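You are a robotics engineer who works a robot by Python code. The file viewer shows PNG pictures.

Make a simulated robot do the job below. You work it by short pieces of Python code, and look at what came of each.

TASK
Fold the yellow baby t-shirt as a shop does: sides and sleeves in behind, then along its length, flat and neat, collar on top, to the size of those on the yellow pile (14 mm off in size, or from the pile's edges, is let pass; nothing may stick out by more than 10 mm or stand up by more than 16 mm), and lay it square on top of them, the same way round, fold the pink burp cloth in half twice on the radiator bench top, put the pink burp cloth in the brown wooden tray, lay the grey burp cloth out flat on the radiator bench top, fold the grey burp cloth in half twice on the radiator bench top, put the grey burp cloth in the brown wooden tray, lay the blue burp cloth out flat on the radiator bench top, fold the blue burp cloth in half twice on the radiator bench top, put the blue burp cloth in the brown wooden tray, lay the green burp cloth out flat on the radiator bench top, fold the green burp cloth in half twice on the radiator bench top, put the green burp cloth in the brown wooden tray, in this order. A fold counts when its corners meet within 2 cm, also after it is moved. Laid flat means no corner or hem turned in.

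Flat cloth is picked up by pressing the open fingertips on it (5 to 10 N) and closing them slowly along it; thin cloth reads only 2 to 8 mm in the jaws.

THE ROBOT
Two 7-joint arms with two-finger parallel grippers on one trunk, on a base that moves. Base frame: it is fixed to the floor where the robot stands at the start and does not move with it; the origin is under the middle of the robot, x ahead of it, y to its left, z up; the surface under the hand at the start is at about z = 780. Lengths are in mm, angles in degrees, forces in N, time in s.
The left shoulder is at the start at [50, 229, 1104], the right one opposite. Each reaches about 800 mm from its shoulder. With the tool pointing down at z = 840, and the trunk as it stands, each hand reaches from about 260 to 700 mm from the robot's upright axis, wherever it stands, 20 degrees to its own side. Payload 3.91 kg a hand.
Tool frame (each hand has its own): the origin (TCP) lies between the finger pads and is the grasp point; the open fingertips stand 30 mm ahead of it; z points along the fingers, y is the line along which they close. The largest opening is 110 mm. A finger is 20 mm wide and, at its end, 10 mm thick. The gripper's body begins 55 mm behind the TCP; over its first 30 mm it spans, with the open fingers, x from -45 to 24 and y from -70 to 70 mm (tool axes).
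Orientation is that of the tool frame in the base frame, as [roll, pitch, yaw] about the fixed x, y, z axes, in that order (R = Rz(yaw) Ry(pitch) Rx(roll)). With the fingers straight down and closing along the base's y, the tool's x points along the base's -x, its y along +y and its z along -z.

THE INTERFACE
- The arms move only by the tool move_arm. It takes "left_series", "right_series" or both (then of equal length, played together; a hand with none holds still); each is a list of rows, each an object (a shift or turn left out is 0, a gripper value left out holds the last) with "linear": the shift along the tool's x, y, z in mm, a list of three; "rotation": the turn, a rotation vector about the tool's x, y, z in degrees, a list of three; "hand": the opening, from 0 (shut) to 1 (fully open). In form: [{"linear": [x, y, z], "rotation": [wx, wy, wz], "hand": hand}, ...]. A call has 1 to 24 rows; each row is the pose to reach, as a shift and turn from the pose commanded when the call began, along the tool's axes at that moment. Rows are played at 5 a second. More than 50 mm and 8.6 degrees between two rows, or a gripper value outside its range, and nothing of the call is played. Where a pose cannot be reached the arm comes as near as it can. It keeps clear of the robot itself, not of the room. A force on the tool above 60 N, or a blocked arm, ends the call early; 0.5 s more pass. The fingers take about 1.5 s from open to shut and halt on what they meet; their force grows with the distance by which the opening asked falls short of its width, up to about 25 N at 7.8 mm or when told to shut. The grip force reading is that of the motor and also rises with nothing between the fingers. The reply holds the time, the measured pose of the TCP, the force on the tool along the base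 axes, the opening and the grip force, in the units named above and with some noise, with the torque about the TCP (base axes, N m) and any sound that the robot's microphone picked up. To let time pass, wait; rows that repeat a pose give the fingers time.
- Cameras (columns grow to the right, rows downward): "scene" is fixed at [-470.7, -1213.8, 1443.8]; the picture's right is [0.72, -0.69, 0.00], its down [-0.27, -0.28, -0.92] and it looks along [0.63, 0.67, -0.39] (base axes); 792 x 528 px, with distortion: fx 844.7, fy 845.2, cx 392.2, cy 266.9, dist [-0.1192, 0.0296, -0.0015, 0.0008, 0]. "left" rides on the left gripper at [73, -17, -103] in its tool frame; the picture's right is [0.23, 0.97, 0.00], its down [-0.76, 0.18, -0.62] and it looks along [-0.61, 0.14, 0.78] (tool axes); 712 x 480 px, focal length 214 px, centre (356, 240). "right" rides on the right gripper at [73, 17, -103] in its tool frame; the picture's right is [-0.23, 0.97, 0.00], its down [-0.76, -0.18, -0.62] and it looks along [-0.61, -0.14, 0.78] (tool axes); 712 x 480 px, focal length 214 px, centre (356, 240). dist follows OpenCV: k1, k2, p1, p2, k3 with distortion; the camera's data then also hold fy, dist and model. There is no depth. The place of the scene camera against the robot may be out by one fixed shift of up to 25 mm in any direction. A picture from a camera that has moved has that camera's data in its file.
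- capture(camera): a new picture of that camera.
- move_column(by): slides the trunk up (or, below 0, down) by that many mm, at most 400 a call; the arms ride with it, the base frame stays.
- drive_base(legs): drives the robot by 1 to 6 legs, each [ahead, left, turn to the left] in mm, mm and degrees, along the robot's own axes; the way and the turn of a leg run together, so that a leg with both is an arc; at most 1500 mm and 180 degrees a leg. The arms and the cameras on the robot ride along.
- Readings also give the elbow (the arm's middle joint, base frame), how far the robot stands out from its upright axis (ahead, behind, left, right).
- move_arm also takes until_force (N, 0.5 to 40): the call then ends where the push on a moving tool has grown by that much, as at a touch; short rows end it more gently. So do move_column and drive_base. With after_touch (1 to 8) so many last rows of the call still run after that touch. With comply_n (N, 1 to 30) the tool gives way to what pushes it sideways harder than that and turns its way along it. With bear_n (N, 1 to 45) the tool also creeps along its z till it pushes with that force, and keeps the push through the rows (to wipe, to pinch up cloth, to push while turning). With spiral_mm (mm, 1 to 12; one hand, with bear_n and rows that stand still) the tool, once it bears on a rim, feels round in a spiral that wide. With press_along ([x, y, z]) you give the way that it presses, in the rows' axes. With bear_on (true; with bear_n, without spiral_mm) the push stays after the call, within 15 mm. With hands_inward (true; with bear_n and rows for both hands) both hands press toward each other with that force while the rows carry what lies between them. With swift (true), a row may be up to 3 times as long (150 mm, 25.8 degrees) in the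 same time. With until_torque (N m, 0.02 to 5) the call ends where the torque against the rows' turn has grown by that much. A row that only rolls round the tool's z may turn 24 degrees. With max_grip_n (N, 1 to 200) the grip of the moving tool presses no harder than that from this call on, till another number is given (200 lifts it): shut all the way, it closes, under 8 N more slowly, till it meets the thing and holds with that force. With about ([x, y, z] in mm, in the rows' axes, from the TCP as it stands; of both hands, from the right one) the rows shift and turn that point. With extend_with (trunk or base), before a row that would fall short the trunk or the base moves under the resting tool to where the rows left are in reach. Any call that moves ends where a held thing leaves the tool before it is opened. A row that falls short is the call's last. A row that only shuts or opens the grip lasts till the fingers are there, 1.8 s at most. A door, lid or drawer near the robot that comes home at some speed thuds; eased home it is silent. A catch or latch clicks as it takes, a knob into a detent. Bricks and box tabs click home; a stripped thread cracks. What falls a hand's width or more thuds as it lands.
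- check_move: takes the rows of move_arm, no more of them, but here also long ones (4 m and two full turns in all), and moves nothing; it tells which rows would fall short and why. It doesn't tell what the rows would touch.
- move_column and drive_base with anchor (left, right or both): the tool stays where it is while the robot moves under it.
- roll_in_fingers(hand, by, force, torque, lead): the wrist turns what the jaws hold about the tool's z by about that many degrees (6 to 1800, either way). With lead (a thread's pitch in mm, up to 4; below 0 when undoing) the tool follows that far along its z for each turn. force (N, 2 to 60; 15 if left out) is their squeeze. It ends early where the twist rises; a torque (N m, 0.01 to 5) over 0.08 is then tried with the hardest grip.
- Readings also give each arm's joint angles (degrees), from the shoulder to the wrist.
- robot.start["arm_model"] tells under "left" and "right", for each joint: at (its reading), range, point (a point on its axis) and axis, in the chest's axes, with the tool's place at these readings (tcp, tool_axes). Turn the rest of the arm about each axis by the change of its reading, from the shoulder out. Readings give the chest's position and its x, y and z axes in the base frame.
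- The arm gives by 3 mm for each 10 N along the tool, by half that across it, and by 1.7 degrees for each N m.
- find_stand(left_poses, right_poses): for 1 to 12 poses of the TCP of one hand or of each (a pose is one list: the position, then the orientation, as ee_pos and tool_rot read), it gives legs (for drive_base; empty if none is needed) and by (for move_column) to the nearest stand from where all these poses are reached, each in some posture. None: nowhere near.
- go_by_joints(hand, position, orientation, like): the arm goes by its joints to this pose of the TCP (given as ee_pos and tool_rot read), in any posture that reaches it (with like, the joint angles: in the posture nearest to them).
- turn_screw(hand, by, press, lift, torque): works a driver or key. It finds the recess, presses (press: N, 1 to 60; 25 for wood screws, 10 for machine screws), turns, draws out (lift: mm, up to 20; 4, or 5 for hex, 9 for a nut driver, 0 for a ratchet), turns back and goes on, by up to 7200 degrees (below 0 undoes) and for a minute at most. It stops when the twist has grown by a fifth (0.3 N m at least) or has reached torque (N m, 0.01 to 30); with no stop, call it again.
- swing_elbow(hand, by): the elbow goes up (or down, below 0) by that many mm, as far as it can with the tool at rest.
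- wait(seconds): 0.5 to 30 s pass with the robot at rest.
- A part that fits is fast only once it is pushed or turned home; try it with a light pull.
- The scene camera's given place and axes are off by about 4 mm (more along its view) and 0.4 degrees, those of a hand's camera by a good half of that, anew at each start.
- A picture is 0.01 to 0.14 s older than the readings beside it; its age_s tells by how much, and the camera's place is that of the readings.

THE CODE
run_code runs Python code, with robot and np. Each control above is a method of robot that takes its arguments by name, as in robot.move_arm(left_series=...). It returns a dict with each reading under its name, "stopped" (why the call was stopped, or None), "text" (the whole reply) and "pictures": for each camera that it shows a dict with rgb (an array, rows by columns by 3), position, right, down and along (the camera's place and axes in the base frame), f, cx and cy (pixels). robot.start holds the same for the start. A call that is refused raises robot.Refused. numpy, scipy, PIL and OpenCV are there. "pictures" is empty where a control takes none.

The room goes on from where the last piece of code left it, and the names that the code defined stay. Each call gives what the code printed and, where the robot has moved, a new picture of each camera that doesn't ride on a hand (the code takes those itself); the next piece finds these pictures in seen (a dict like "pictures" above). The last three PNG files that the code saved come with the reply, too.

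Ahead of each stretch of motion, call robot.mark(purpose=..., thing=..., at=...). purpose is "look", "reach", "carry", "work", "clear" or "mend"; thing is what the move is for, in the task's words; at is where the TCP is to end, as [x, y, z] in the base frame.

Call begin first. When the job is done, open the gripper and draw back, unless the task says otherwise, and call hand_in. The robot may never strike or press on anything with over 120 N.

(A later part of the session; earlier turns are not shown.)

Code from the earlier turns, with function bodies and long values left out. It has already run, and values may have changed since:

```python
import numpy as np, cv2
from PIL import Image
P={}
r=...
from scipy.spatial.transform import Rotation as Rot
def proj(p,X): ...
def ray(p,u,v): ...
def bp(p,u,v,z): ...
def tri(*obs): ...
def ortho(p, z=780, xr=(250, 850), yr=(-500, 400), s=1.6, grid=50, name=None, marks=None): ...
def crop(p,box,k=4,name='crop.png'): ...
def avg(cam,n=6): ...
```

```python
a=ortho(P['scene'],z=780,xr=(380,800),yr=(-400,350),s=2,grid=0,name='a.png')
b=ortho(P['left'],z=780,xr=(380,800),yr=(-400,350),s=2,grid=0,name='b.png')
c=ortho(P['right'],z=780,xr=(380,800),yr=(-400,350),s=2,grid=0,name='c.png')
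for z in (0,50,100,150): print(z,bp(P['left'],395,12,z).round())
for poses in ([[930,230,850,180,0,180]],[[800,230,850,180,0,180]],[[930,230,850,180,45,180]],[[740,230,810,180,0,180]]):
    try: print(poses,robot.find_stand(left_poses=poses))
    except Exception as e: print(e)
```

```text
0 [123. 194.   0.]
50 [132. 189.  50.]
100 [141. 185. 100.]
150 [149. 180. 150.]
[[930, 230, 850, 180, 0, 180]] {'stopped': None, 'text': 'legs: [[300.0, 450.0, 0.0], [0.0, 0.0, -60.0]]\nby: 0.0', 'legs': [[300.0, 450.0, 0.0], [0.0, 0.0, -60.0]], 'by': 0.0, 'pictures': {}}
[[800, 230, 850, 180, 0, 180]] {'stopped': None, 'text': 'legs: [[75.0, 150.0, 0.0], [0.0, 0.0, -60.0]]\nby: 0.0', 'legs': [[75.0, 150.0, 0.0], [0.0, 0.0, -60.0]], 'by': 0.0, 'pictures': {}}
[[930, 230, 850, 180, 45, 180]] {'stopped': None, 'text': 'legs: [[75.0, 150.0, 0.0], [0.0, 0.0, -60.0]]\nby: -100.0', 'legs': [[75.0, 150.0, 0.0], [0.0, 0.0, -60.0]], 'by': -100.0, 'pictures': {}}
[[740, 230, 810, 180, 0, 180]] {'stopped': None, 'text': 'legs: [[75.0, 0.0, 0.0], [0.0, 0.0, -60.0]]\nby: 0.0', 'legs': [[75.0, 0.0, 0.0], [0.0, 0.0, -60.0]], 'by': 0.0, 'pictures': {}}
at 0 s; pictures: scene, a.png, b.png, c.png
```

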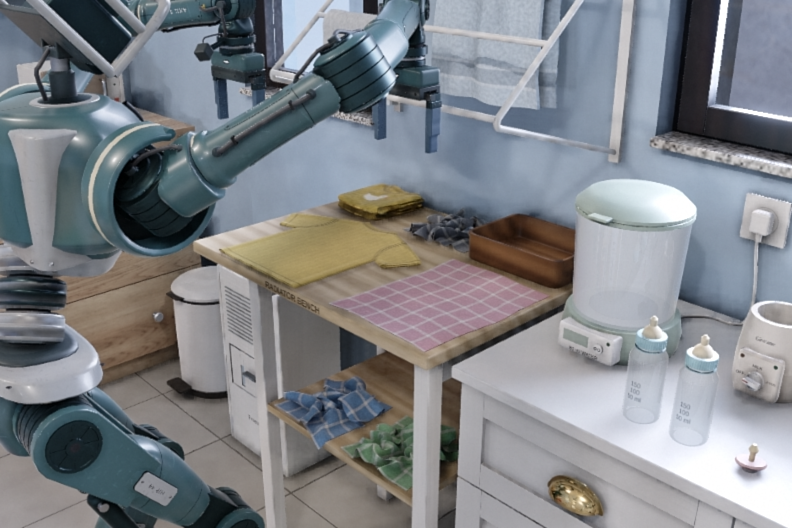

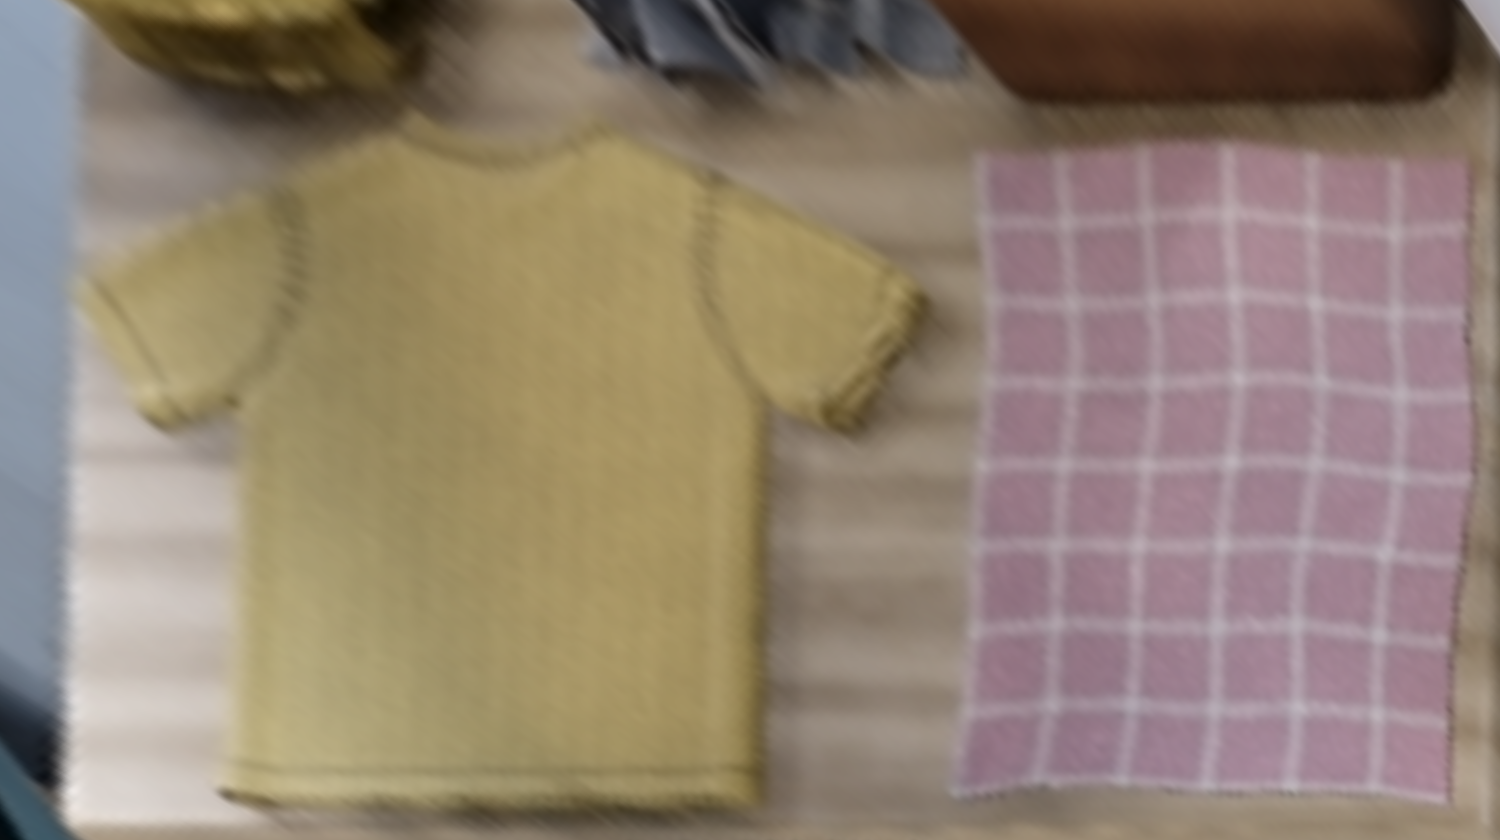

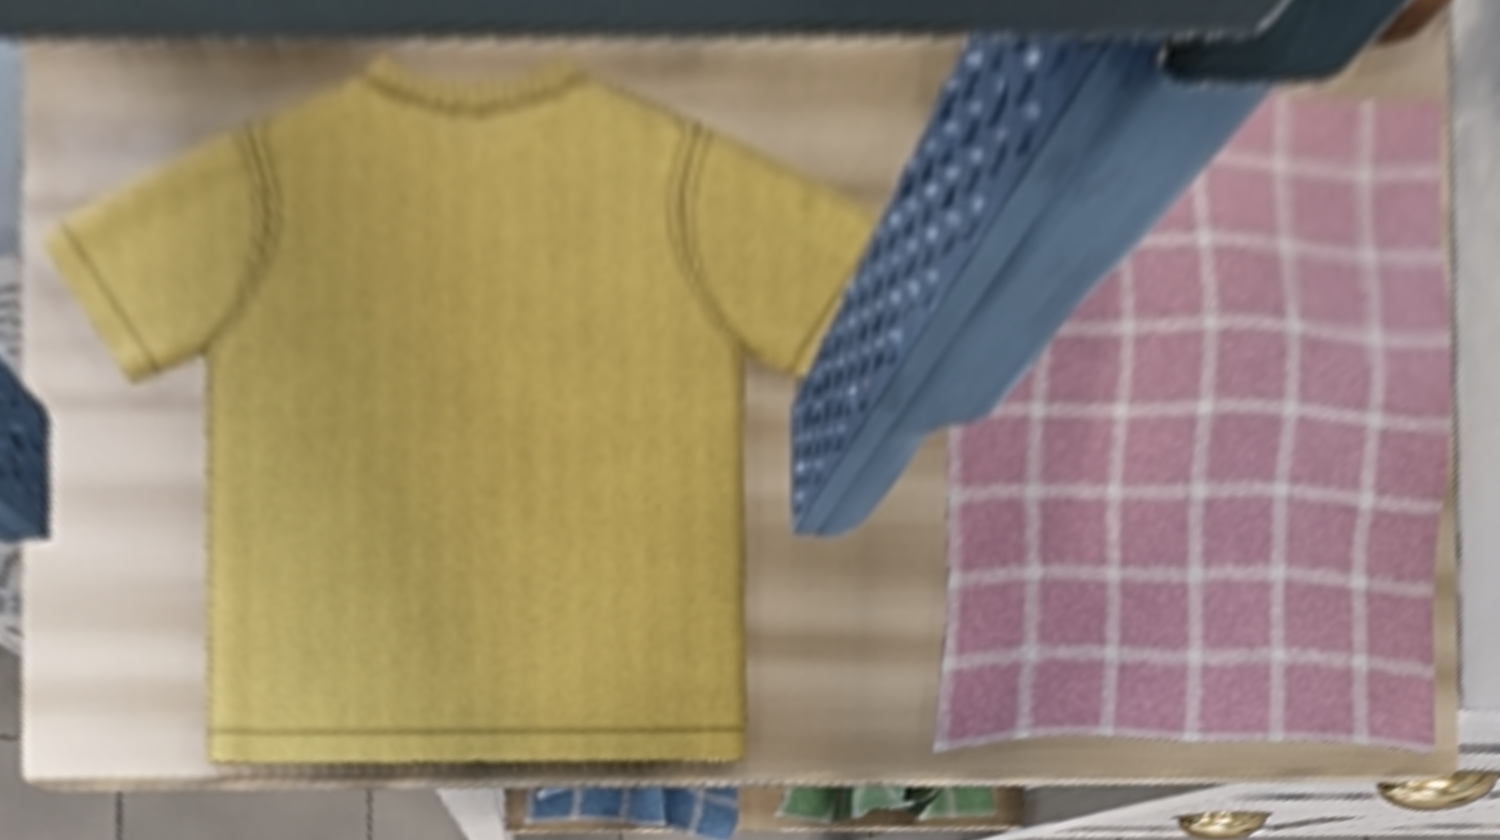

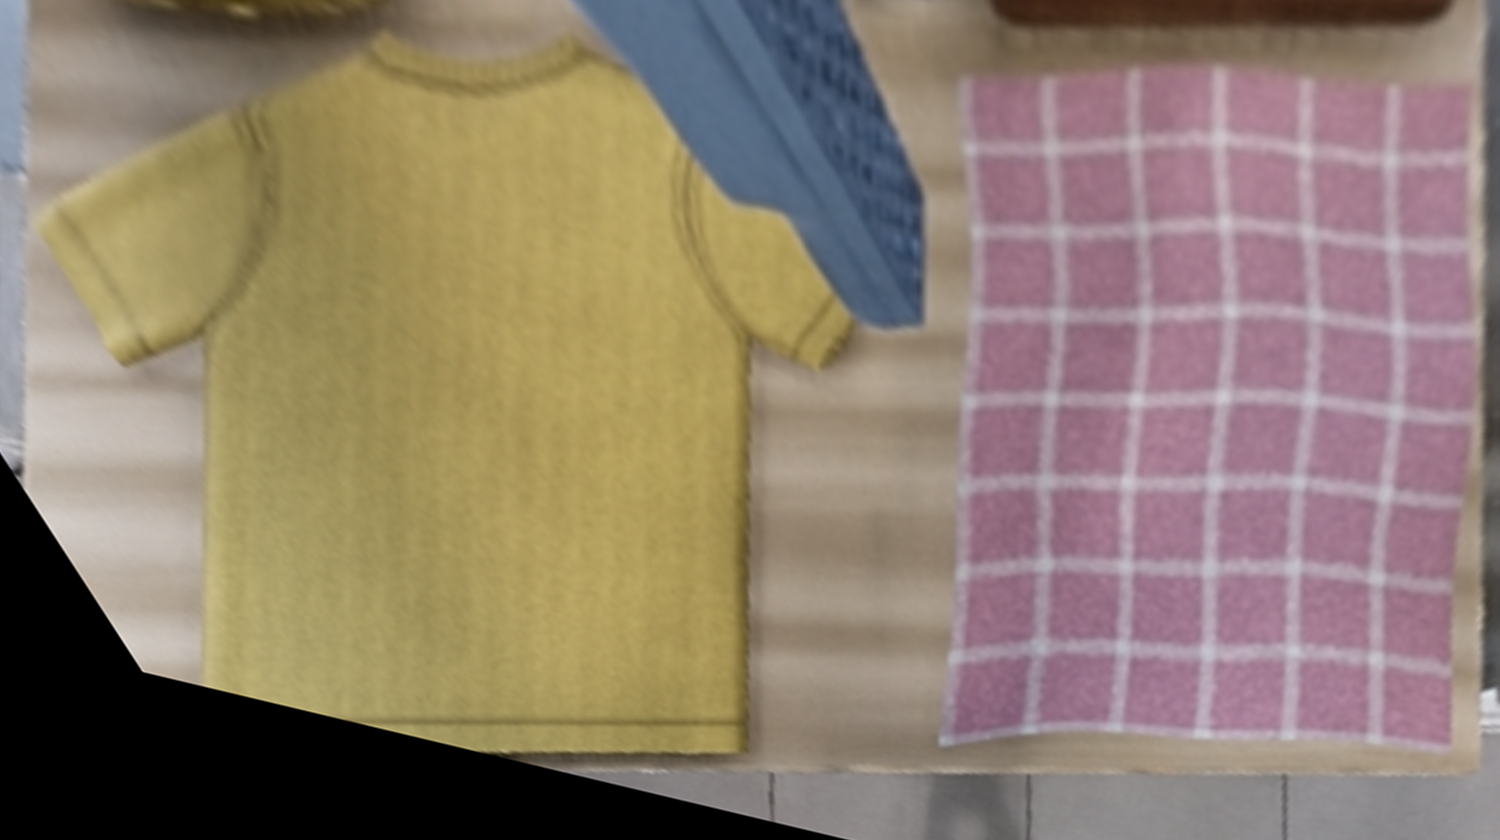

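```python
from scipy.optimize import least_squares
C=[dict(scene=(1228,215),right=(1221,138)),dict(scene=(1396,230),right=(1393,157),left=(1366,171)),
dict(scene=(1239,379),right=(1229,311),left=(1210,323)),dict(scene=(1055,545),right=(1045,484),left=(1036,492)),
dict(scene=(1385,555),right=(1386,494),left=(1369,501)),dict(scene=(1050,710),right=(1038,649),left=(1028,657)),
dict(scene=(1378,714),right=(1377,659),left=(1359,663)),dict(scene=(1066,222),right=(1051,148)),dict(scene=(65,822),left=(22,779)),
dict(scene=(760,793),left=(745,760),right=(747,752)),dict(scene=(222,792),left=(210,761)),dict(scene=(75,290),left=(45,238),right=(38,222)),
dict(scene=(165,430),left=(137,382),right=(127,366)),dict(scene=(412,112),left=(381,57),right=(383,32)),dict(scene=(603,120),left=(570,62),right=(570,38))]
dz=[1]*8+[0]+[5]*6
obs=[]
for i,c in enumerate(C):
    for k,(u,v) in c.items(): obs.append((i,k,proj(P[k],[800-v/2,350-u/2,780])))
def adj(p,d):
    q=dict(p);R=Rot.from_rotvec(np.radians(d[3:6])).as_matrix()
    q['position']=np.asarray(p['position'])+d[:3]
    for k in('right','down','along'): q[k]=R@np.asarray(p[k])
    return q
def res(x,zt):
    cams={k:adj(P[k],x[6*j:6*j+6]) for j,k in enumerate(['scene','left','right'])}
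    z=x[18];pts=x[19:].reshape(-1,3);r=[]
    for i,k,uv in obs: r+=list((proj(cams[k],pts[i])-uv)/.5)
    r+=list((pts[:,2]-z-dz)/np.where(np.array(dz)>2,2,.5))
    r+=list(x[:3]/14)+list(x[3:6]/.4)
    for j in(6,12): r+=list(x[j:j+3]/3)+list(x[j+3:j+6]/.35)
    r.append((z-zt)/3)
    return np.array(r)
x0=np.r_[np.zeros(18),780,np.array([[800-list(c.values())[-1][1]/2,350-list(c.values())[-1][0]/2,780] for c in C]).ravel()]
s=least_squares(res,x0,args=(780,));print(s.cost,s.x[:18].reshape(3,6).round(2),s.x[18]);print(s.x[19:].reshape(-1,3).round(1))
DS=s.x[:6].copy();DL=s.x[6:12].copy();DR=s.x[12:18].copy()
S0=adj(P['scene'],DS);L0=adj(P['left'],DL);R0=adj(P['right'],DR)
# duck
print(tri((S0,320+585/12,165+338/12),(R0,515+875/12,185+590/12)), tri((S0,320+815/12,165+372/12),(R0,515+550/12,185+695/12)))
```

```text
16.397076419994104 [[ 2.97e+00 -1.47e+01  8.83e+00  1.00e-02 -3.70e-01 -2.00e-02]
 [ 2.50e-01 -9.10e-01  1.76e+00 -2.60e-01 -3.10e-01 -3.30e-01]
 [-3.80e-01  1.58e+00 -2.91e+00 -8.00e-02  7.00e-02  1.70e-01]] 780.7449015669938
[[ 726.3 -257.9  781.8]
 [ 718.7 -343.   781.6]
 [ 641.9 -262.8  781.6]
 [ 555.3 -172.2  782. ]
 [ 550.5 -340.4  782. ]
 [ 473.1 -168.5  781.7]
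 [ 469.5 -335.9  781.6]
 [ 722.2 -174.7  781.7]
 [ 414.8  335.7  780.8]
 [ 422.5  -26.3  784.8]
 [ 421.7  239.9  787.1]
 [ 680.7  320.4  786.2]
 [ 609.9  276.   786.1]
 [ 774.2  153.3  784.9]
 [ 772.1   60.2  784.4]]
(array([857.7, 246.5, 814.5]), [0.8, 0.8]) (array([867.7, 187.5, 819. ]), [0.2, 0.2])
at 0 s; pictures: none, as the robot has not moved
```

```python
a=ortho(S0,z=815,xr=(730,980),yr=(100,350),s=3,grid=25)
b=ortho(R0,z=815,xr=(730,980),yr=(100,350),s=3,grid=25)
Image.fromarray(np.hstack([a,b])).save('a.png')
ortho(S0,z=782,xr=(380,1000),yr=(-420,360),s=1.8,grid=50,name='b.png')
print('table far left corner',bp(R0,515+985/12,185+765/12,781).round())
print('tray rim',tri((S0,941/2,463/2),(R0,853/2,497/2)))
print('rack', bp(S0,1228/2,322/2,950).round())
o,d=ray(S0,1228/2,322/2); print(o+d*(950-o[0])/d[0])
for uv in [(993,250),(547,150),(1090,85),(1228,303)]:
    o,d=ray(S0,uv[0]/2,uv[1]/2); print(uv,[ (o+d*(x-o[0])/d[0]).round() for x in (700,800,900,950)])
print('blue tip',tri((S0,250+415/6,350+592/6),(L0,585/2,172/2)))
print('shelf corner',tri((S0,250+108/6,350+325/6),(L0,712/2,214/2)))
print('green tip',tri((S0,250+550/6,350+585/6),(L0,556/2,184/2)))
```

```text
table far left corner [957. 333. 781.]
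tray rim (array([ 792. , -143.9,  836.9]), [0.7, 0.7])
rack [1135. -261.  950.]
[ 950.         -372.71338299 1007.88707712]
(993, 250) [array([ 700., -275., 1101.]), array([ 800., -193., 1071.]), array([ 900., -112., 1041.]), array([ 950.,  -71., 1026.])]
(547, 150) [array([ 700.,  402., 1103.]), array([ 800.,  542., 1073.]), array([ 900.,  681., 1043.]), array([ 950.,  751., 1028.])]
(1090, 85) [array([ 700., -370., 1258.]), array([ 800., -297., 1242.]), array([ 900., -223., 1225.]), array([ 950., -187., 1217.])]
(1228, 303) [array([ 700., -522., 1102.]), array([ 800., -461., 1072.]), array([ 900., -401., 1042.]), array([ 950., -371., 1027.])]
blue tip (array([415.7, -90.9, 446.8]), [1.1, 1.1])
shelf corner (array([424.3, 100.6, 460.7]), [1.4, 1.4])
green tip (array([ 440.5, -130.1,  457.3]), [0.8, 0.8])
at 0 s; pictures: a.png, b.png
```

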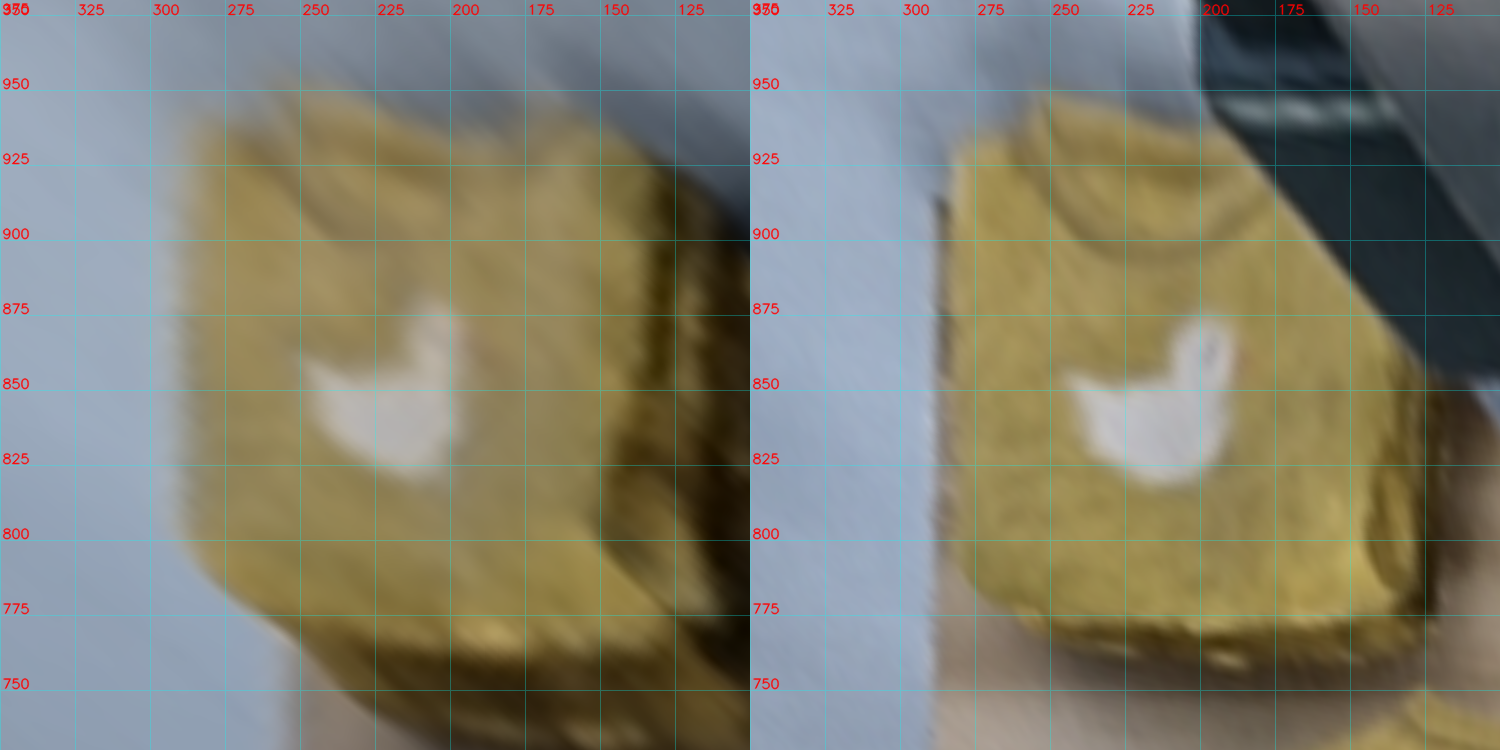

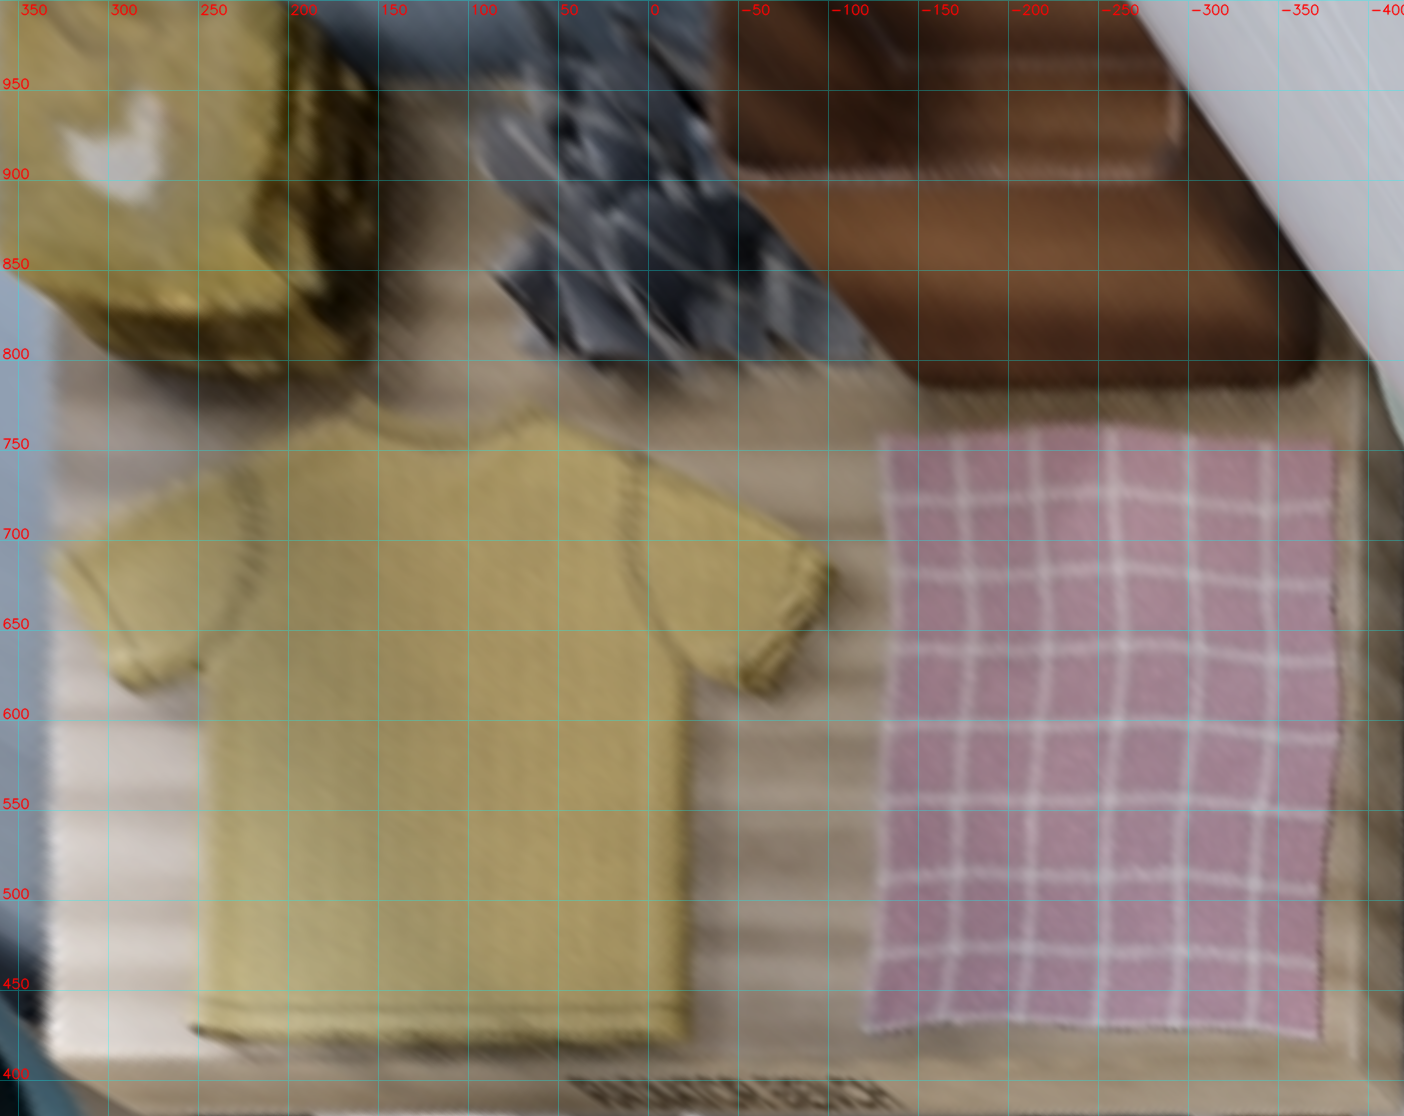

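```python
crop(P['scene'],(240,0,660,180),4,'a.png')
crop(P['right'],(520,260,712,480),5,'b.png')
crop(P['left'],(0,230,180,480),4,'c.png')
def xz_line(p,u,v):
    o,d=ray(p,u,v); return o,d
def isect(a,b):
    (o1,d1),(o2,d2)=a,b
    t=np.linalg.solve(np.array([[d1[0],-d2[0]],[d1[2],-d2[2]]]),(o2-o1)[[0,2]]); return (o1+t[0]*d1).round(),(o2+t[1]*d2).round()
print(isect(ray(S0,900/2,220/2),ray(R0,1280/2,612/2)))
print(isect(ray(S0,900/2,220/2),ray(L0,60/2,722/2)))
print(isect(ray(R0,1280/2,612/2),ray(L0,60/2,722/2)))
```

```text
(array([ 585., -265., 1143.]), array([ 585.,  -74., 1143.]))
(array([ 385., -448., 1202.]), array([ 385.,   35., 1202.]))
(array([ 598.,  -62., 1137.]), array([ 598., -153., 1137.]))
at 0 s; pictures: a.png, b.png, c.png
```

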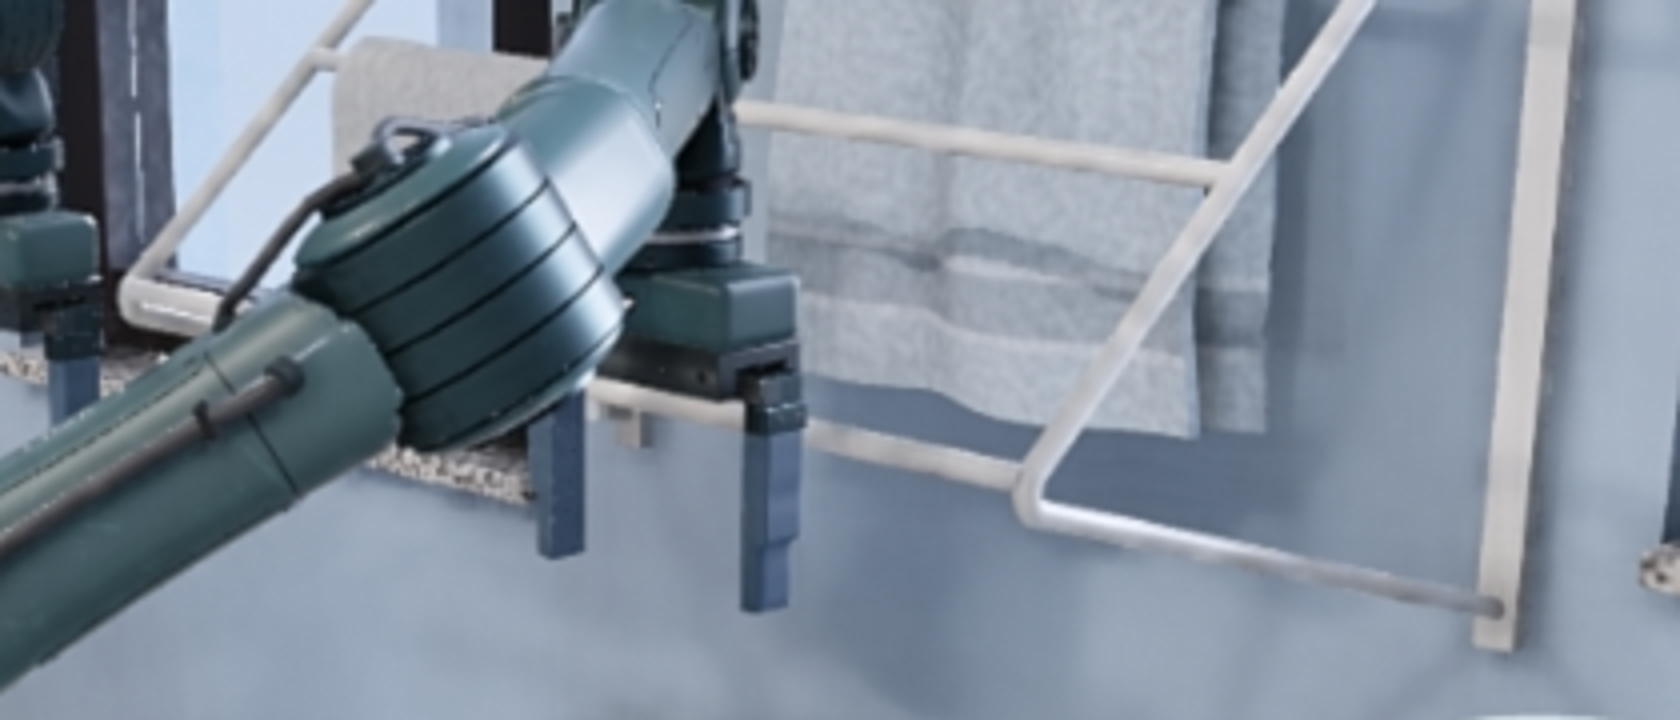

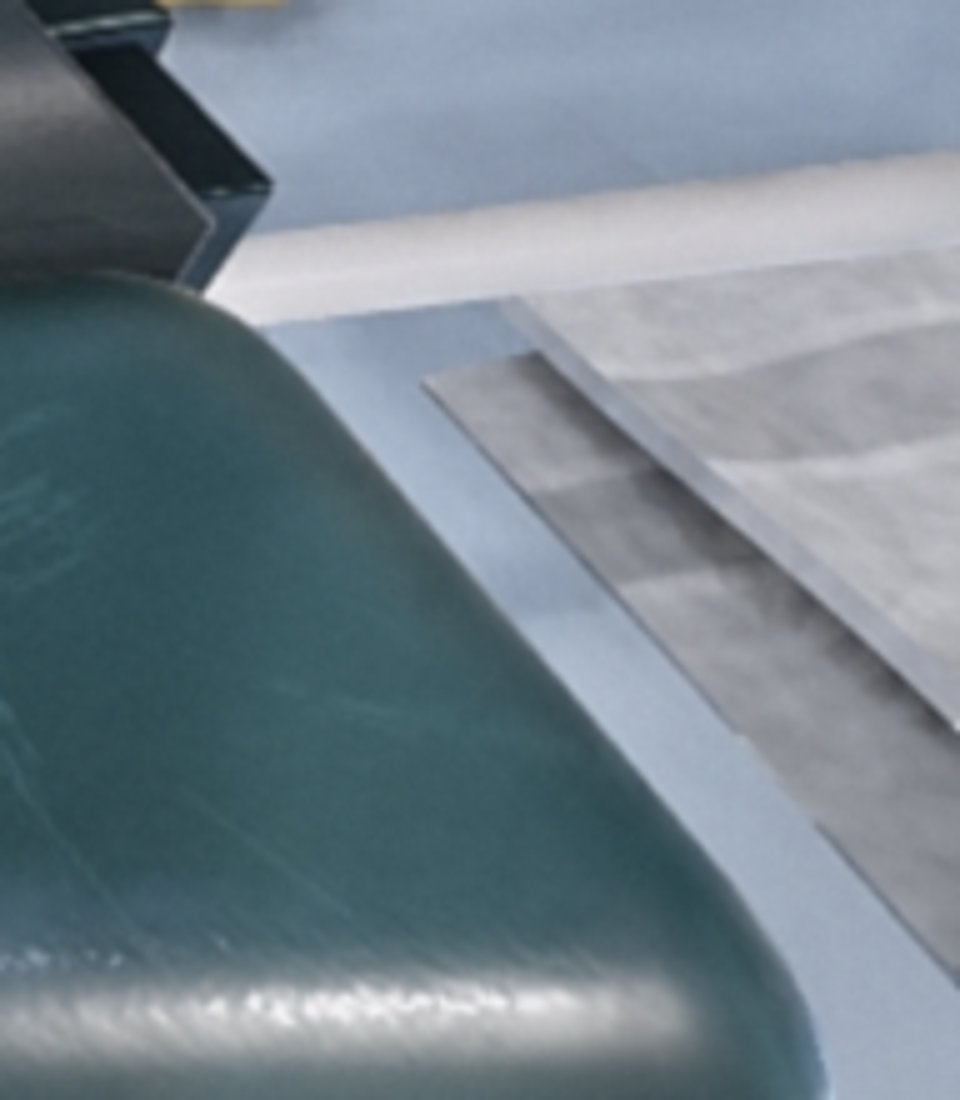

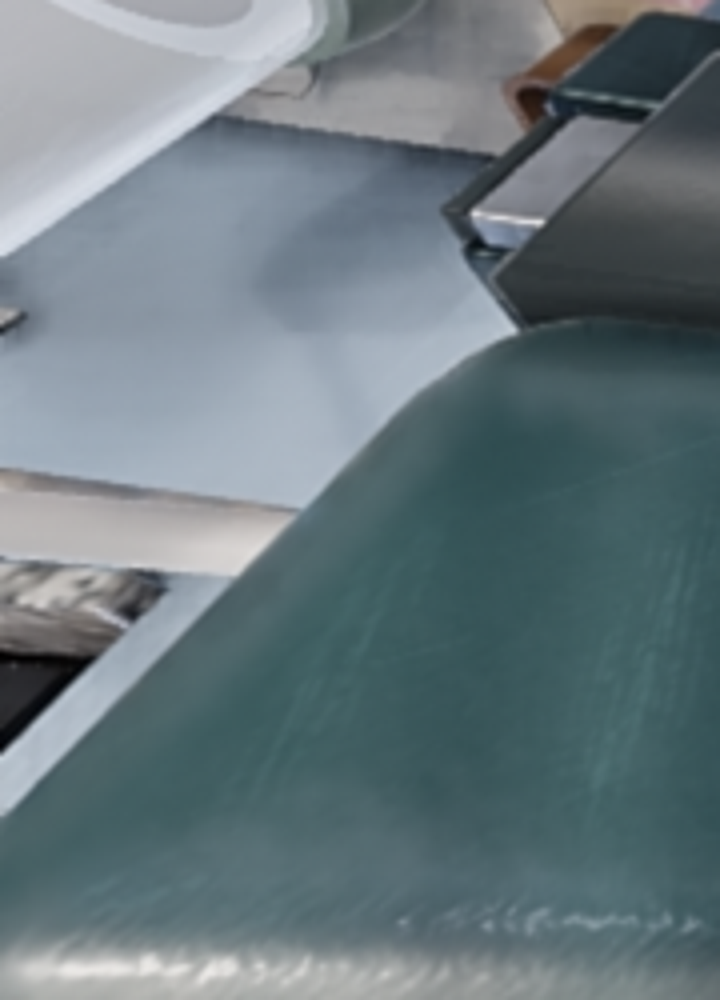

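```python
print('towel corner',tri((S0,240+1265/4,432/4),(R0,520+425/5,260+383/5)))
for nm,uv in dict(ltip=(240+125/4,300/4),rtip=(240+1020/4,500/4)).items():
    o,d=ray(S0,*uv); print(nm,(o+d*(585-o[0])/d[0]).round())
for nm,uv in dict(lpost=(240+633/4,445/4),rpost=(240+1495/4,608/4)).items():
    o,d=ray(S0,*uv); print(nm,(o+d*(955-o[0])/d[0]).round())
AM=robot.start['arm_model']
def fk(h,q,chest):
    m=AM[h];R=np.eye(3);t=np.zeros(3);pts=[];axs=[]
    for i in range(7):
        p=np.array(m['point'][i]);a=np.array(m['axis'][i]);a=a/np.linalg.norm(a)
        pts.append(R@p+t);axs.append(R@a)
        Ri=Rot.from_rotvec(a*np.radians(q[i]-m['at'][i])).as_matrix()
        t=R@(p-Ri@p)+t;R=R@Ri
    tcp=R@np.array(m['tcp'])+t;Rt=R@np.array(m['tool_axes']).T
    return tcp+chest,Rt,np.array(pts)+chest,np.array(axs)
def ori(az,tilt,cam='up',roll=0):
    """fingers point toward azimuth az, tilt from straight down; closing line level; roll about tool z"""
    a=np.radians(az);t=np.radians(tilt);f=np.array([np.cos(a),np.sin(a),0]);up=np.array([0,0,1.])
    z=f*np.sin(t)-up*np.cos(t);x=f*np.cos(t)+up*np.sin(t)
    if cam!='up':x=-x
    R=np.stack([x,np.cross(z,x),z],1)
    return R@Rot.from_euler('z',roll,degrees=True).as_matrix()
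def rpy(R): return Rot.from_matrix(R).as_euler('xyz',degrees=True)
def Rm(e): return Rot.from_euler('xyz',e,degrees=True).as_matrix()
def ik(h,pos,R,chest,q0,ez=None):
    lo,hi=np.array(AM[h]['range']).T
    def f(q):
        p,Rt,pts,_=fk(h,q,chest)
        r=list(p-pos)+list(Rot.from_matrix(R.T@Rt).as_rotvec()*300)+list((q-q0)*.003)
        if ez is not None:r.append((pts[3][2]-ez)*.02)
        return r
    s=least_squares(f,np.clip(q0,lo+1,hi-1),bounds=(lo,hi))
    p,Rt,pts,_=fk(h,s.x,chest)
    return s.x,np.linalg.norm(s.fun[:6]),pts
ST=dict(robot.start)
def pose(h): return np.array(ST[h+'_ee_pos'],float),Rm(ST[h+'_tool_rot'])
def row(h,p,R,hand=None,base=None):
    p0,R0=base if base is not None else pose(h)
    r=dict(linear=[float(v) for v in R0.T@(np.asarray(p)-p0)],rotation=[float(v) for v in np.degrees(Rot.from_matrix(R0.T@R).as_rotvec())])
    if hand is not None:r['hand']=float(np.clip(hand/110,0,1))
    return r
print(robot.check_move(left_series=[row('left',[450,230,900],ori(0,0,'down')),row('left',[620,280,810],ori(0,30,'down'))]))
print(robot.check_move(left_series=[row('left',[450,230,1000],ori(-89,0,'down')),row('left',[450,230,900],ori(0,0,'up')),row('left',[620,280,810],ori(0,30,'up'))]))
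print(robot.check_move(left_series=[row('left',[450,230,1000],ori(89,0,'down')),row('left',[450,230,900],ori(0,0,'up')),row('left',[620,280,810],ori(0,30,'up'))]))
for nm,uv,y in [('waist front',(100,370),-60),('chest low front',(120,255),-100),('head front',(168,10),-80),('ankle front',(264,520),-60),('wheel?',(185,440),200)]:
    o,d=ray(S0,*uv); print(nm,(o+d*(y-o[1])/d[1]).round())
```

```text
towel corner (array([ 347.5, -470.2, 1255.4]), [152.0, 152.0])
ltip [ 585.  250. 1137.]
rtip [ 585. -366. 1135.]
lpost [ 955.  244. 1004.]
rpost [ 955. -367. 1024.]
{'stopped': None, 'text': 'every row is in reach', 'every row is in reach': '', 'pictures': {}}
{'stopped': None, 'text': 'left hand would fall short: row 1, 2 (row 1: joint 6, 7 at its end (1 is at the shoulder); short by 65.0 mm and 32.0 degrees; another posture of the arm reaches the last pose; with extend_with the robot looks for a place from which the rows are in reach)', 'left hand would fall short': 'row 1, 2 (row 1: joint 6, 7 at its end (1 is at the shoulder); short by 65.0 mm and 32.0 degrees; another posture of the arm reaches the last pose; with extend_with the robot looks for a place from which the rows are in reach)', 'pictures': {}}
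{'stopped': None, 'text': 'every row is in reach', 'every row is in reach': '', 'pictures': {}}
waist front [ -2. -60. 779.]
chest low front [  40. -100.  978.]
head front [ 169.  -80. 1326.]
ankle front [288. -60. 314.]
wheel? [268. 200. 388.]
at 0 s; pictures: scene
```

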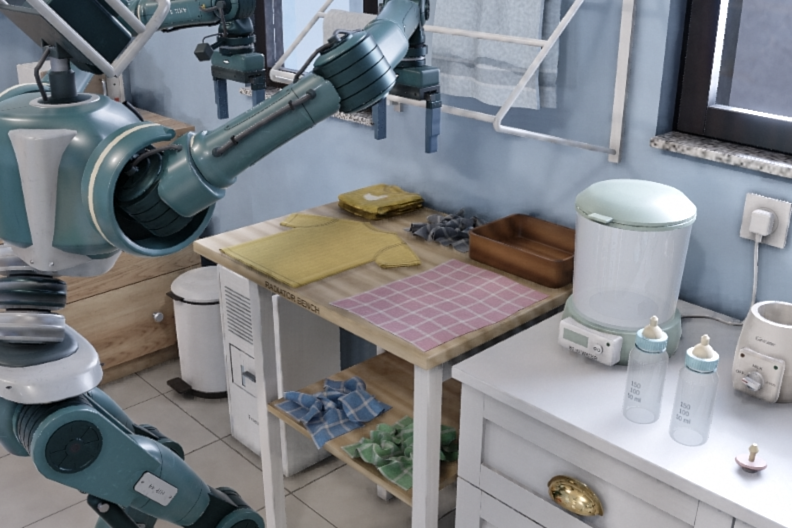

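```python
ZT=781.
def seg_d(a,b,c,d,n=12):
    t=np.linspace(0,1,n)[:,None];A=a+(b-a)*t;v=d-c
    s=np.clip(((A-c)@v)/max(v@v,1e-9),0,1)[:,None];return np.linalg.norm(A-c-s*v,axis=1).min()
A=lambda *v:np.array(v,float)
ROOM={'bar':(A(586,-368,1139),A(586,250,1139),9),'lstrut':(A(586,250,1130),A(955,246,1025),9),'rstrut':(A(586,-367,1130),A(955,-367,1025),9),
 'bar2':(A(665,-368,1265),A(665,250,1265),9),'lup':(A(586,250,1139),A(700,250,1320),9),'rup':(A(586,-368,1139),A(700,-368,1320),9),
 'steril':(A(715,-535,800),A(715,-535,960),115),'towel':(A(780,-330,1125),A(780,-30,1125),30)}
def caps(h,q,chest):
    p,R,pts,ax=fk(h,q,chest);x,y,z=R.T;sg=-1 if h=='left' else 1
    return {'upper':(pts[1],pts[3],55),'elbow':(pts[3],pts[3]+1,68),'fore':(pts[3],pts[5],48),'wrist':(pts[5],p-z*100,50),
      'body':(p-z*80-y*45-x*10,p-z*80+y*45-x*10,38),'cam':(p-z*103+x*73+y*17*sg,p-z*110+x*40,26),'fing':(p-z*50,p+z*20,22)}
def clear_room(h,q,chest):
    c=caps(h,q,chest);return min((round(seg_d(a,b,r[0],r[1])-ra-r[2]),k,kr) for k,(a,b,ra) in c.items() for kr,r in ROOM.items())
def clear_self(ql,qr,chest):
    c=caps('left',ql,chest);e=caps('right',qr,chest)
    return min((round(seg_d(a,b,r[0],r[1])-ra-r[2]),k,kr) for k,(a,b,ra) in c.items() for kr,r in e.items())
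def tcp(c,R,up=0):
    """TCP for lowest fingertip edge at c (x,y[,z])"""
    c=np.array(list(c)+[ZT],float)[:3]+[0,0,up];s=R[2,0]
    return c-30*R[:,2]+8*R[:,0]*np.clip(s*6,-1,1)
def interp(p0,R0,w0,wps,counts):
    out=[]
    for (p,R,w),n in zip(wps,counts):
        rv=Rot.from_matrix(R0.T@R).as_rotvec();w=w0 if w is None else w
        for i in range(1,n+1):
            t=i/n;out.append((p0+(np.asarray(p,float)-p0)*t,R0@Rot.from_rotvec(rv*t).as_matrix(),w0+(w-w0)*t))
        p0,R0,w0=np.asarray(p,float),R,w
    return out
CMD={h:[*pose(h),110.] for h in('left','right')}
def plan(L=None,R=None,step=40,rstep=8,nmin=1,start=None):
    W={h:w for h,w in(('left',L),('right',R)) if w};n=len(next(iter(W.values())));cnt=[];start=start or CMD
    for i in range(n):
        m=nmin
        for h,w in W.items():
            a=start[h] if i==0 else w[i-1]
            m=max(m,int(np.ceil(np.linalg.norm(np.asarray(w[i][0])-a[0])/step-1e-6)),int(np.ceil(np.degrees(Rot.from_matrix(a[1].T@w[i][1]).magnitude())/rstep-1e-6)))
        cnt.append(m)
    return {h:interp(*start[h],w,cnt) for h,w in W.items()}
def sim(pl,chest=None,q=None,verbose=False):
    chest=np.array(ST['chest position']) if chest is None else chest
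    q=dict(q) if q else {h:np.array(ST[h+'_joint angles']) for h in('left','right')}
    n=len(next(iter(pl.values())));worst={}
    for i in range(n):
        for h in pl:
            q[h],e,pts=ik(h,pl[h][i][0],pl[h][i][1],chest,q[h])
            c=clear_room(h,q[h],chest)+(i,);worst[h]=min(worst.get(h,c),c)
            worst[h+'err']=max(worst.get(h+'err',0),round(e,1))
            if verbose and (i%4==0 or i==n-1):print(i,h,q[h].round(),pts[3].round(),c)
        c=clear_self(q['left'],q['right'],chest)+(i,);worst['self']=min(worst.get('self',c),c)
    print('sim',n,'rows',worst);return q
def chk(pl):
    n=len(next(iter(pl.values())));idx=np.unique(np.linspace(0,n-1,min(n,24)).round().astype(int))
    r=robot.check_move(**{h+'_series':[row(h,*pl[h][i],base=CMD[h][:2]) for i in idx] for h in pl});print('check:',r['text'])
def upd(r):
    global ST
    for k,v in r.items():
        if k not in('pictures',):ST[k]=v
def sync(hs=('left','right')):
    for h in hs: CMD[h][0],CMD[h][1]=pose(h)
def show():
    print('t',ST['time'],'stopped',ST['stopped'],'base',ST['robot x, y, heading'],'chest',ST['chest position'])
    for h in('left','right'):
        print(' ',h,ST[h+'_ee_pos'],ST[h+'_tool_rot'],'F',ST[h+'_ft_force'],'w',ST[h+'_width'],'g',ST[h+'_grasp_force'],'elb',ST[h+'_elbow'],'q',np.round(ST[h+'_joint angles']).astype(int).tolist(),'err',(pose(h)[0]-CMD[h][0]).round(1))
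def run(pl,quiet=False,**kw):
    n=len(next(iter(pl.values())));k=int(np.ceil(n/24));edges=np.linspace(0,n,k+1).round().astype(int)
    for a,b in zip(edges[:-1],edges[1:]):
        r=robot.move_arm(**{h+'_series':[row(h,*pl[h][i],base=CMD[h][:2]) for i in range(a,b)] for h in pl},**kw);upd(r)
        for h in pl: CMD[h]=[pl[h][b-1][0].copy(),pl[h][b-1][1],pl[h][b-1][2]]
        extra=[l for l in r['text'].split('\n') if not l.startswith(('left_','right_','time','trunk travel','robot x','stands out','chest'))]
        if extra:print('  reply:',extra)
        if r['stopped'] or 'bear_n' in kw: sync(list(pl))
        if r['stopped']:break
    if not quiet:show()
    return r
D=A(70,100,0)
Rl=ori(0,35);Rr=ori(0,30)
pl=plan(L=[(A(420,170,1060),ori(89,0,'down'),80),(A(440,200,960),ori(0,10),60),(tcp((655,292),Rl,70)-D,Rl,40)],
        R=[(A(410,-210,1080),ori(-89,0,'down'),80),(A(380,-120,980),ori(0,10),60),(tcp((436,232),Rr,70)-D,Rr,40)])
q=sim(pl,verbose=True);chk(pl)
ch=A(70,100,1103.5)
st={h:[pl[h][-1][0]+D,pl[h][-1][1],40] for h in pl}
p2=plan(L=[(tcp((655,292),Rl),Rl,0),(tcp((655,200),Rl,90),Rl,0),(tcp((655,70),Rl,15),Rl,0)],R=[(tcp((436,232),Rr),Rr,0),(tcp((436,185),Rr,45),Rr,0),(tcp((436,130),Rr,15),Rr,0)],start=st)
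sim(p2,ch,q,verbose=True)
chk({h:pl[h]+[(a-D,b,c) for a,b,c in p2[h]] for h in pl})
```

```text
0 left [ 124.   31.  -97.   99.  -60.   97. -104.] [ 280.  374. 1254.] (123, 'body', 'bar', 0)
0 right [ 133.   40. -117.   83.  -59.   97. -135.] [ 238. -416. 1266.] (61, 'body', 'bar', 0)
4 left [ 126.   35. -102.  102.  -60.   93.  -78.] [ 267.  391. 1255.] (95, 'body', 'bar', 4)
4 right [ 137.   42. -121.   92.  -57.   92. -101.] [ 223. -422. 1275.] (59, 'body', 'bar', 4)
8 left [ 128.   38. -108.  104.  -60.   90.  -52.] [ 255.  406. 1255.] (78, 'body', 'bar', 8)
8 right [ 142.   42. -126.  101.  -54.   87.  -67.] [ 209. -424. 1286.] (68, 'body', 'bar', 8)
12 left [ 129.   41. -114.  106.  -62.   85.  -26.] [ 245.  419. 1253.] (75, 'body', 'bar', 12)
12 right [ 146.   41. -131.  108.  -52.   80.  -34.] [ 198. -420. 1299.] (90, 'body', 'bar', 12)
16 left [ 130.   43. -120.  110.  -66.   77.    4.] [ 238.  429. 1249.] (74, 'cam', 'bar', 16)
16 right [ 148.   36. -137.  115.  -52.   66.    1.] [ 199. -399. 1317.] (104, 'cam', 'bar', 16)
20 left [ 130.   44. -126.  114.  -72.   69.   36.] [ 236.  432. 1247.] (66, 'cam', 'bar', 20)
20 right [ 151.   26. -143.  121.  -52.   52.   37.] [ 203. -353. 1344.] (106, 'cam', 'bar', 20)
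24 left [ 128.   42. -132.  114.  -82.   61.   63.] [ 248.  424. 1242.] (73, 'cam', 'bar', 24)
24 right [ 152.    6. -145.  124.  -51.   34.   71.] [ 210. -249. 1369.] (136, 'cam', 'bar', 24)
28 left [ 119.   36. -134.  106. -104.   48.   75.] [ 283.  401. 1216.] (79, 'cam', 'lstrut', 28)
28 right [ 147.  -23. -133.  112.  -69.   30.  110.] [ 214.  -95. 1330.] (189, 'cam', 'bar', 28)
30 left [ 113.   34. -134.  100. -117.   44.   82.] [ 301.  388. 1193.] (94, 'cam', 'lstrut', 30)
30 right [ 122.  -23. -121.  100.  -94.   58.  123.] [ 291.  -92. 1244.] (219, 'cam', 'bar', 30)
sim 31 rows {'left': (65, 'cam', 'bar', 19), 'lefterr': 0, 'right': (59, 'body', 'bar', 2), 'righterr': 0, 'self': (50, 'wrist', 'cam', 30)}
check: every row is in reach
0 left [ 108.   33. -135.   98. -122.   42.   86.] [ 380.  484. 1172.] (86, 'wrist', 'lstrut', 0)
0 right [ 114.  -23. -122.   98. -101.   62.  126.] [ 380.    8. 1205.] (139, 'elbow', 'bar', 0)
4 left [ 109.   24. -129.   97. -116.   49.   88.] [ 397.  442. 1187.] (46, 'fore', 'lstrut', 4)
4 right [ 111.  -16. -122.  106. -108.   65.  128.] [ 397.  -27. 1199.] (120, 'elbow', 'bar', 4)
8 left [ 101.    5. -125.   83. -114.   53.   94.] [ 427.  338. 1152.] (64, 'fore', 'lstrut', 8)
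8 right [ 112.   -9. -126.  115. -114.   63.  133.] [ 406.  -62. 1205.] (114, 'elbow', 'bar', 8)
9 left [  98.   -1. -125.   76. -114.   53.   94.] [ 428.  306. 1133.] (75, 'fore', 'bar', 9)
9 right [ 111.   -8. -128.  117. -117.   63.  135.] [ 409.  -70. 1202.] (111, 'elbow', 'bar', 9)
sim 10 rows {'left': (33, 'fore', 'lstrut', 5), 'lefterr': 0, 'right': (111, 'elbow', 'bar', 9), 'righterr': 0, 'self': (21, 'fore', 'cam', 9)}
check: every row is in reach
at 0 s; pictures: scene
```

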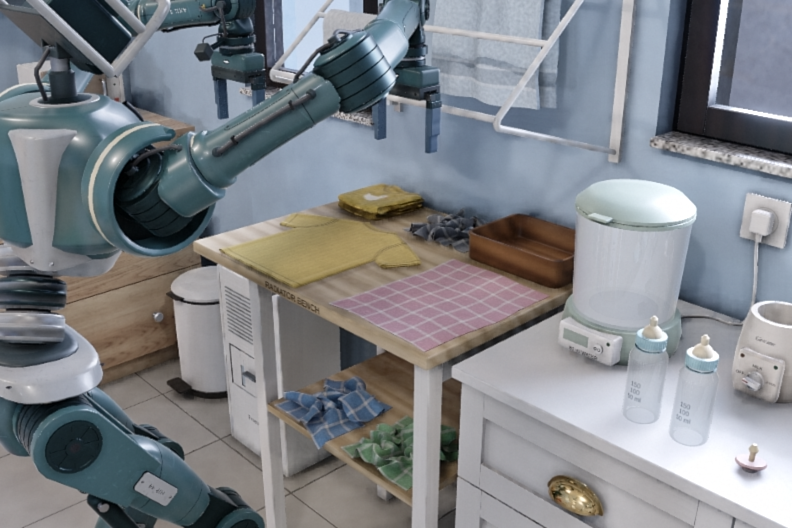

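```python
robot.mark(purpose='reach',thing='yellow baby t-shirt',at=[float(v) for v in tcp((655,292),Rl,70)])
r=run(pl)
print(r['text'])
for h in('left','right'):
    print(fk(h,ST[h+'_joint angles'],np.array(ST['chest position']))[0].round(1),clear_room(h,np.array(ST[h+'_joint angles']),np.array(ST['chest position'])))
def cap(c,n=3):
    p=avg(c,n); return adj(p,DS) if c=='scene' else p
def hands(name='h.png',k=1):
    global PL,PR
    PL=cap('left');PR=cap('right');im=Image.fromarray(np.hstack([PL['rgb'],PR['rgb']]));im.save(name)
hands()
```

```text
reply: ["left joints allow a turn about the tool's z of: [170.0, -190.0]", "right joints allow a turn about the tool's z of: [180.0, -170.0]"]
  reply: ["left joints allow a turn about the tool's z of: [260.0, -110.0]", "right joints allow a turn about the tool's z of: [50.0, -140.0]"]
t 7.3 stopped None base [-0.1, -2.5, 0.2] chest [0.1, -0.2, 1103.3]
  left [574.3, 191.7, 879.9] [180.0, -34.8, -0.2] F [-0.1, -0.1, 0.2] w 40.0 g 0.0 elb [297.9, 403.9, 1168.1] q [107, 37, -126, 100, -118, 49, 78] err [-0.  -0.3 -0.3]
  right [358.1, 132.4, 881.4] [179.9, -30.1, 0.2] F [-0.1, -0.4, 0.3] w 40.0 g 0.1 elb [317.1, -113.1, 1211.0] q [114, -19, -116, 100, -101, 68, 122] err [0.2 0.4 0.4]
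time: 7.3
left_ee_pos: [574.3, 191.7, 879.9]
left_tool_rot: [180.0, -34.8, -0.2]
left_ft_force: [-0.1, -0.1, 0.2]
left_wrist_torque: [0.01, -0.01, 0.02]
left_width: 40.0
left_grasp_force: 0.0
left_joint angles: [107.2, 37.3, -125.9, 100.0, -118.5, 49.0, 78.1]
left_elbow: [297.9, 403.9, 1168.1]
right_ee_pos: [358.1, 132.4, 881.4]
right_tool_rot: [179.9, -30.1, 0.2]
right_ft_force: [-0.1, -0.4, 0.3]
right_wrist_torque: [0.05, 0.0, 0.02]
right_width: 40.0
right_grasp_force: 0.1
right_joint angles: [113.6, -18.7, -115.6, 99.8, -100.8, 68.2, 121.8]
right_elbow: [317.1, -113.1, 1211.0]
left joints allow a turn about the tool's z of: [260.0, -110.0]
right joints allow a turn about the tool's z of: [50.0, -140.0]
trunk travel left (down, up): [-324.0, 179.0]
robot x, y, heading: [-0.1, -2.5, 0.2]
stands out: [600.0, 300.0, 480.0, 300.0]
chest position: [0.1, -0.2, 1103.3]
chest axes: [[1.0, 0.0, -0.0001], [0.0, 1.0, 0.0001], [0.0001, -0.0001, 1.0]]
[574.7 191.3 880.5] (93, 'cam', 'lstrut')
[358.2 132.6 881.5] (200, 'elbow', 'bar')
at 7 s; pictures: scene, h.png
```

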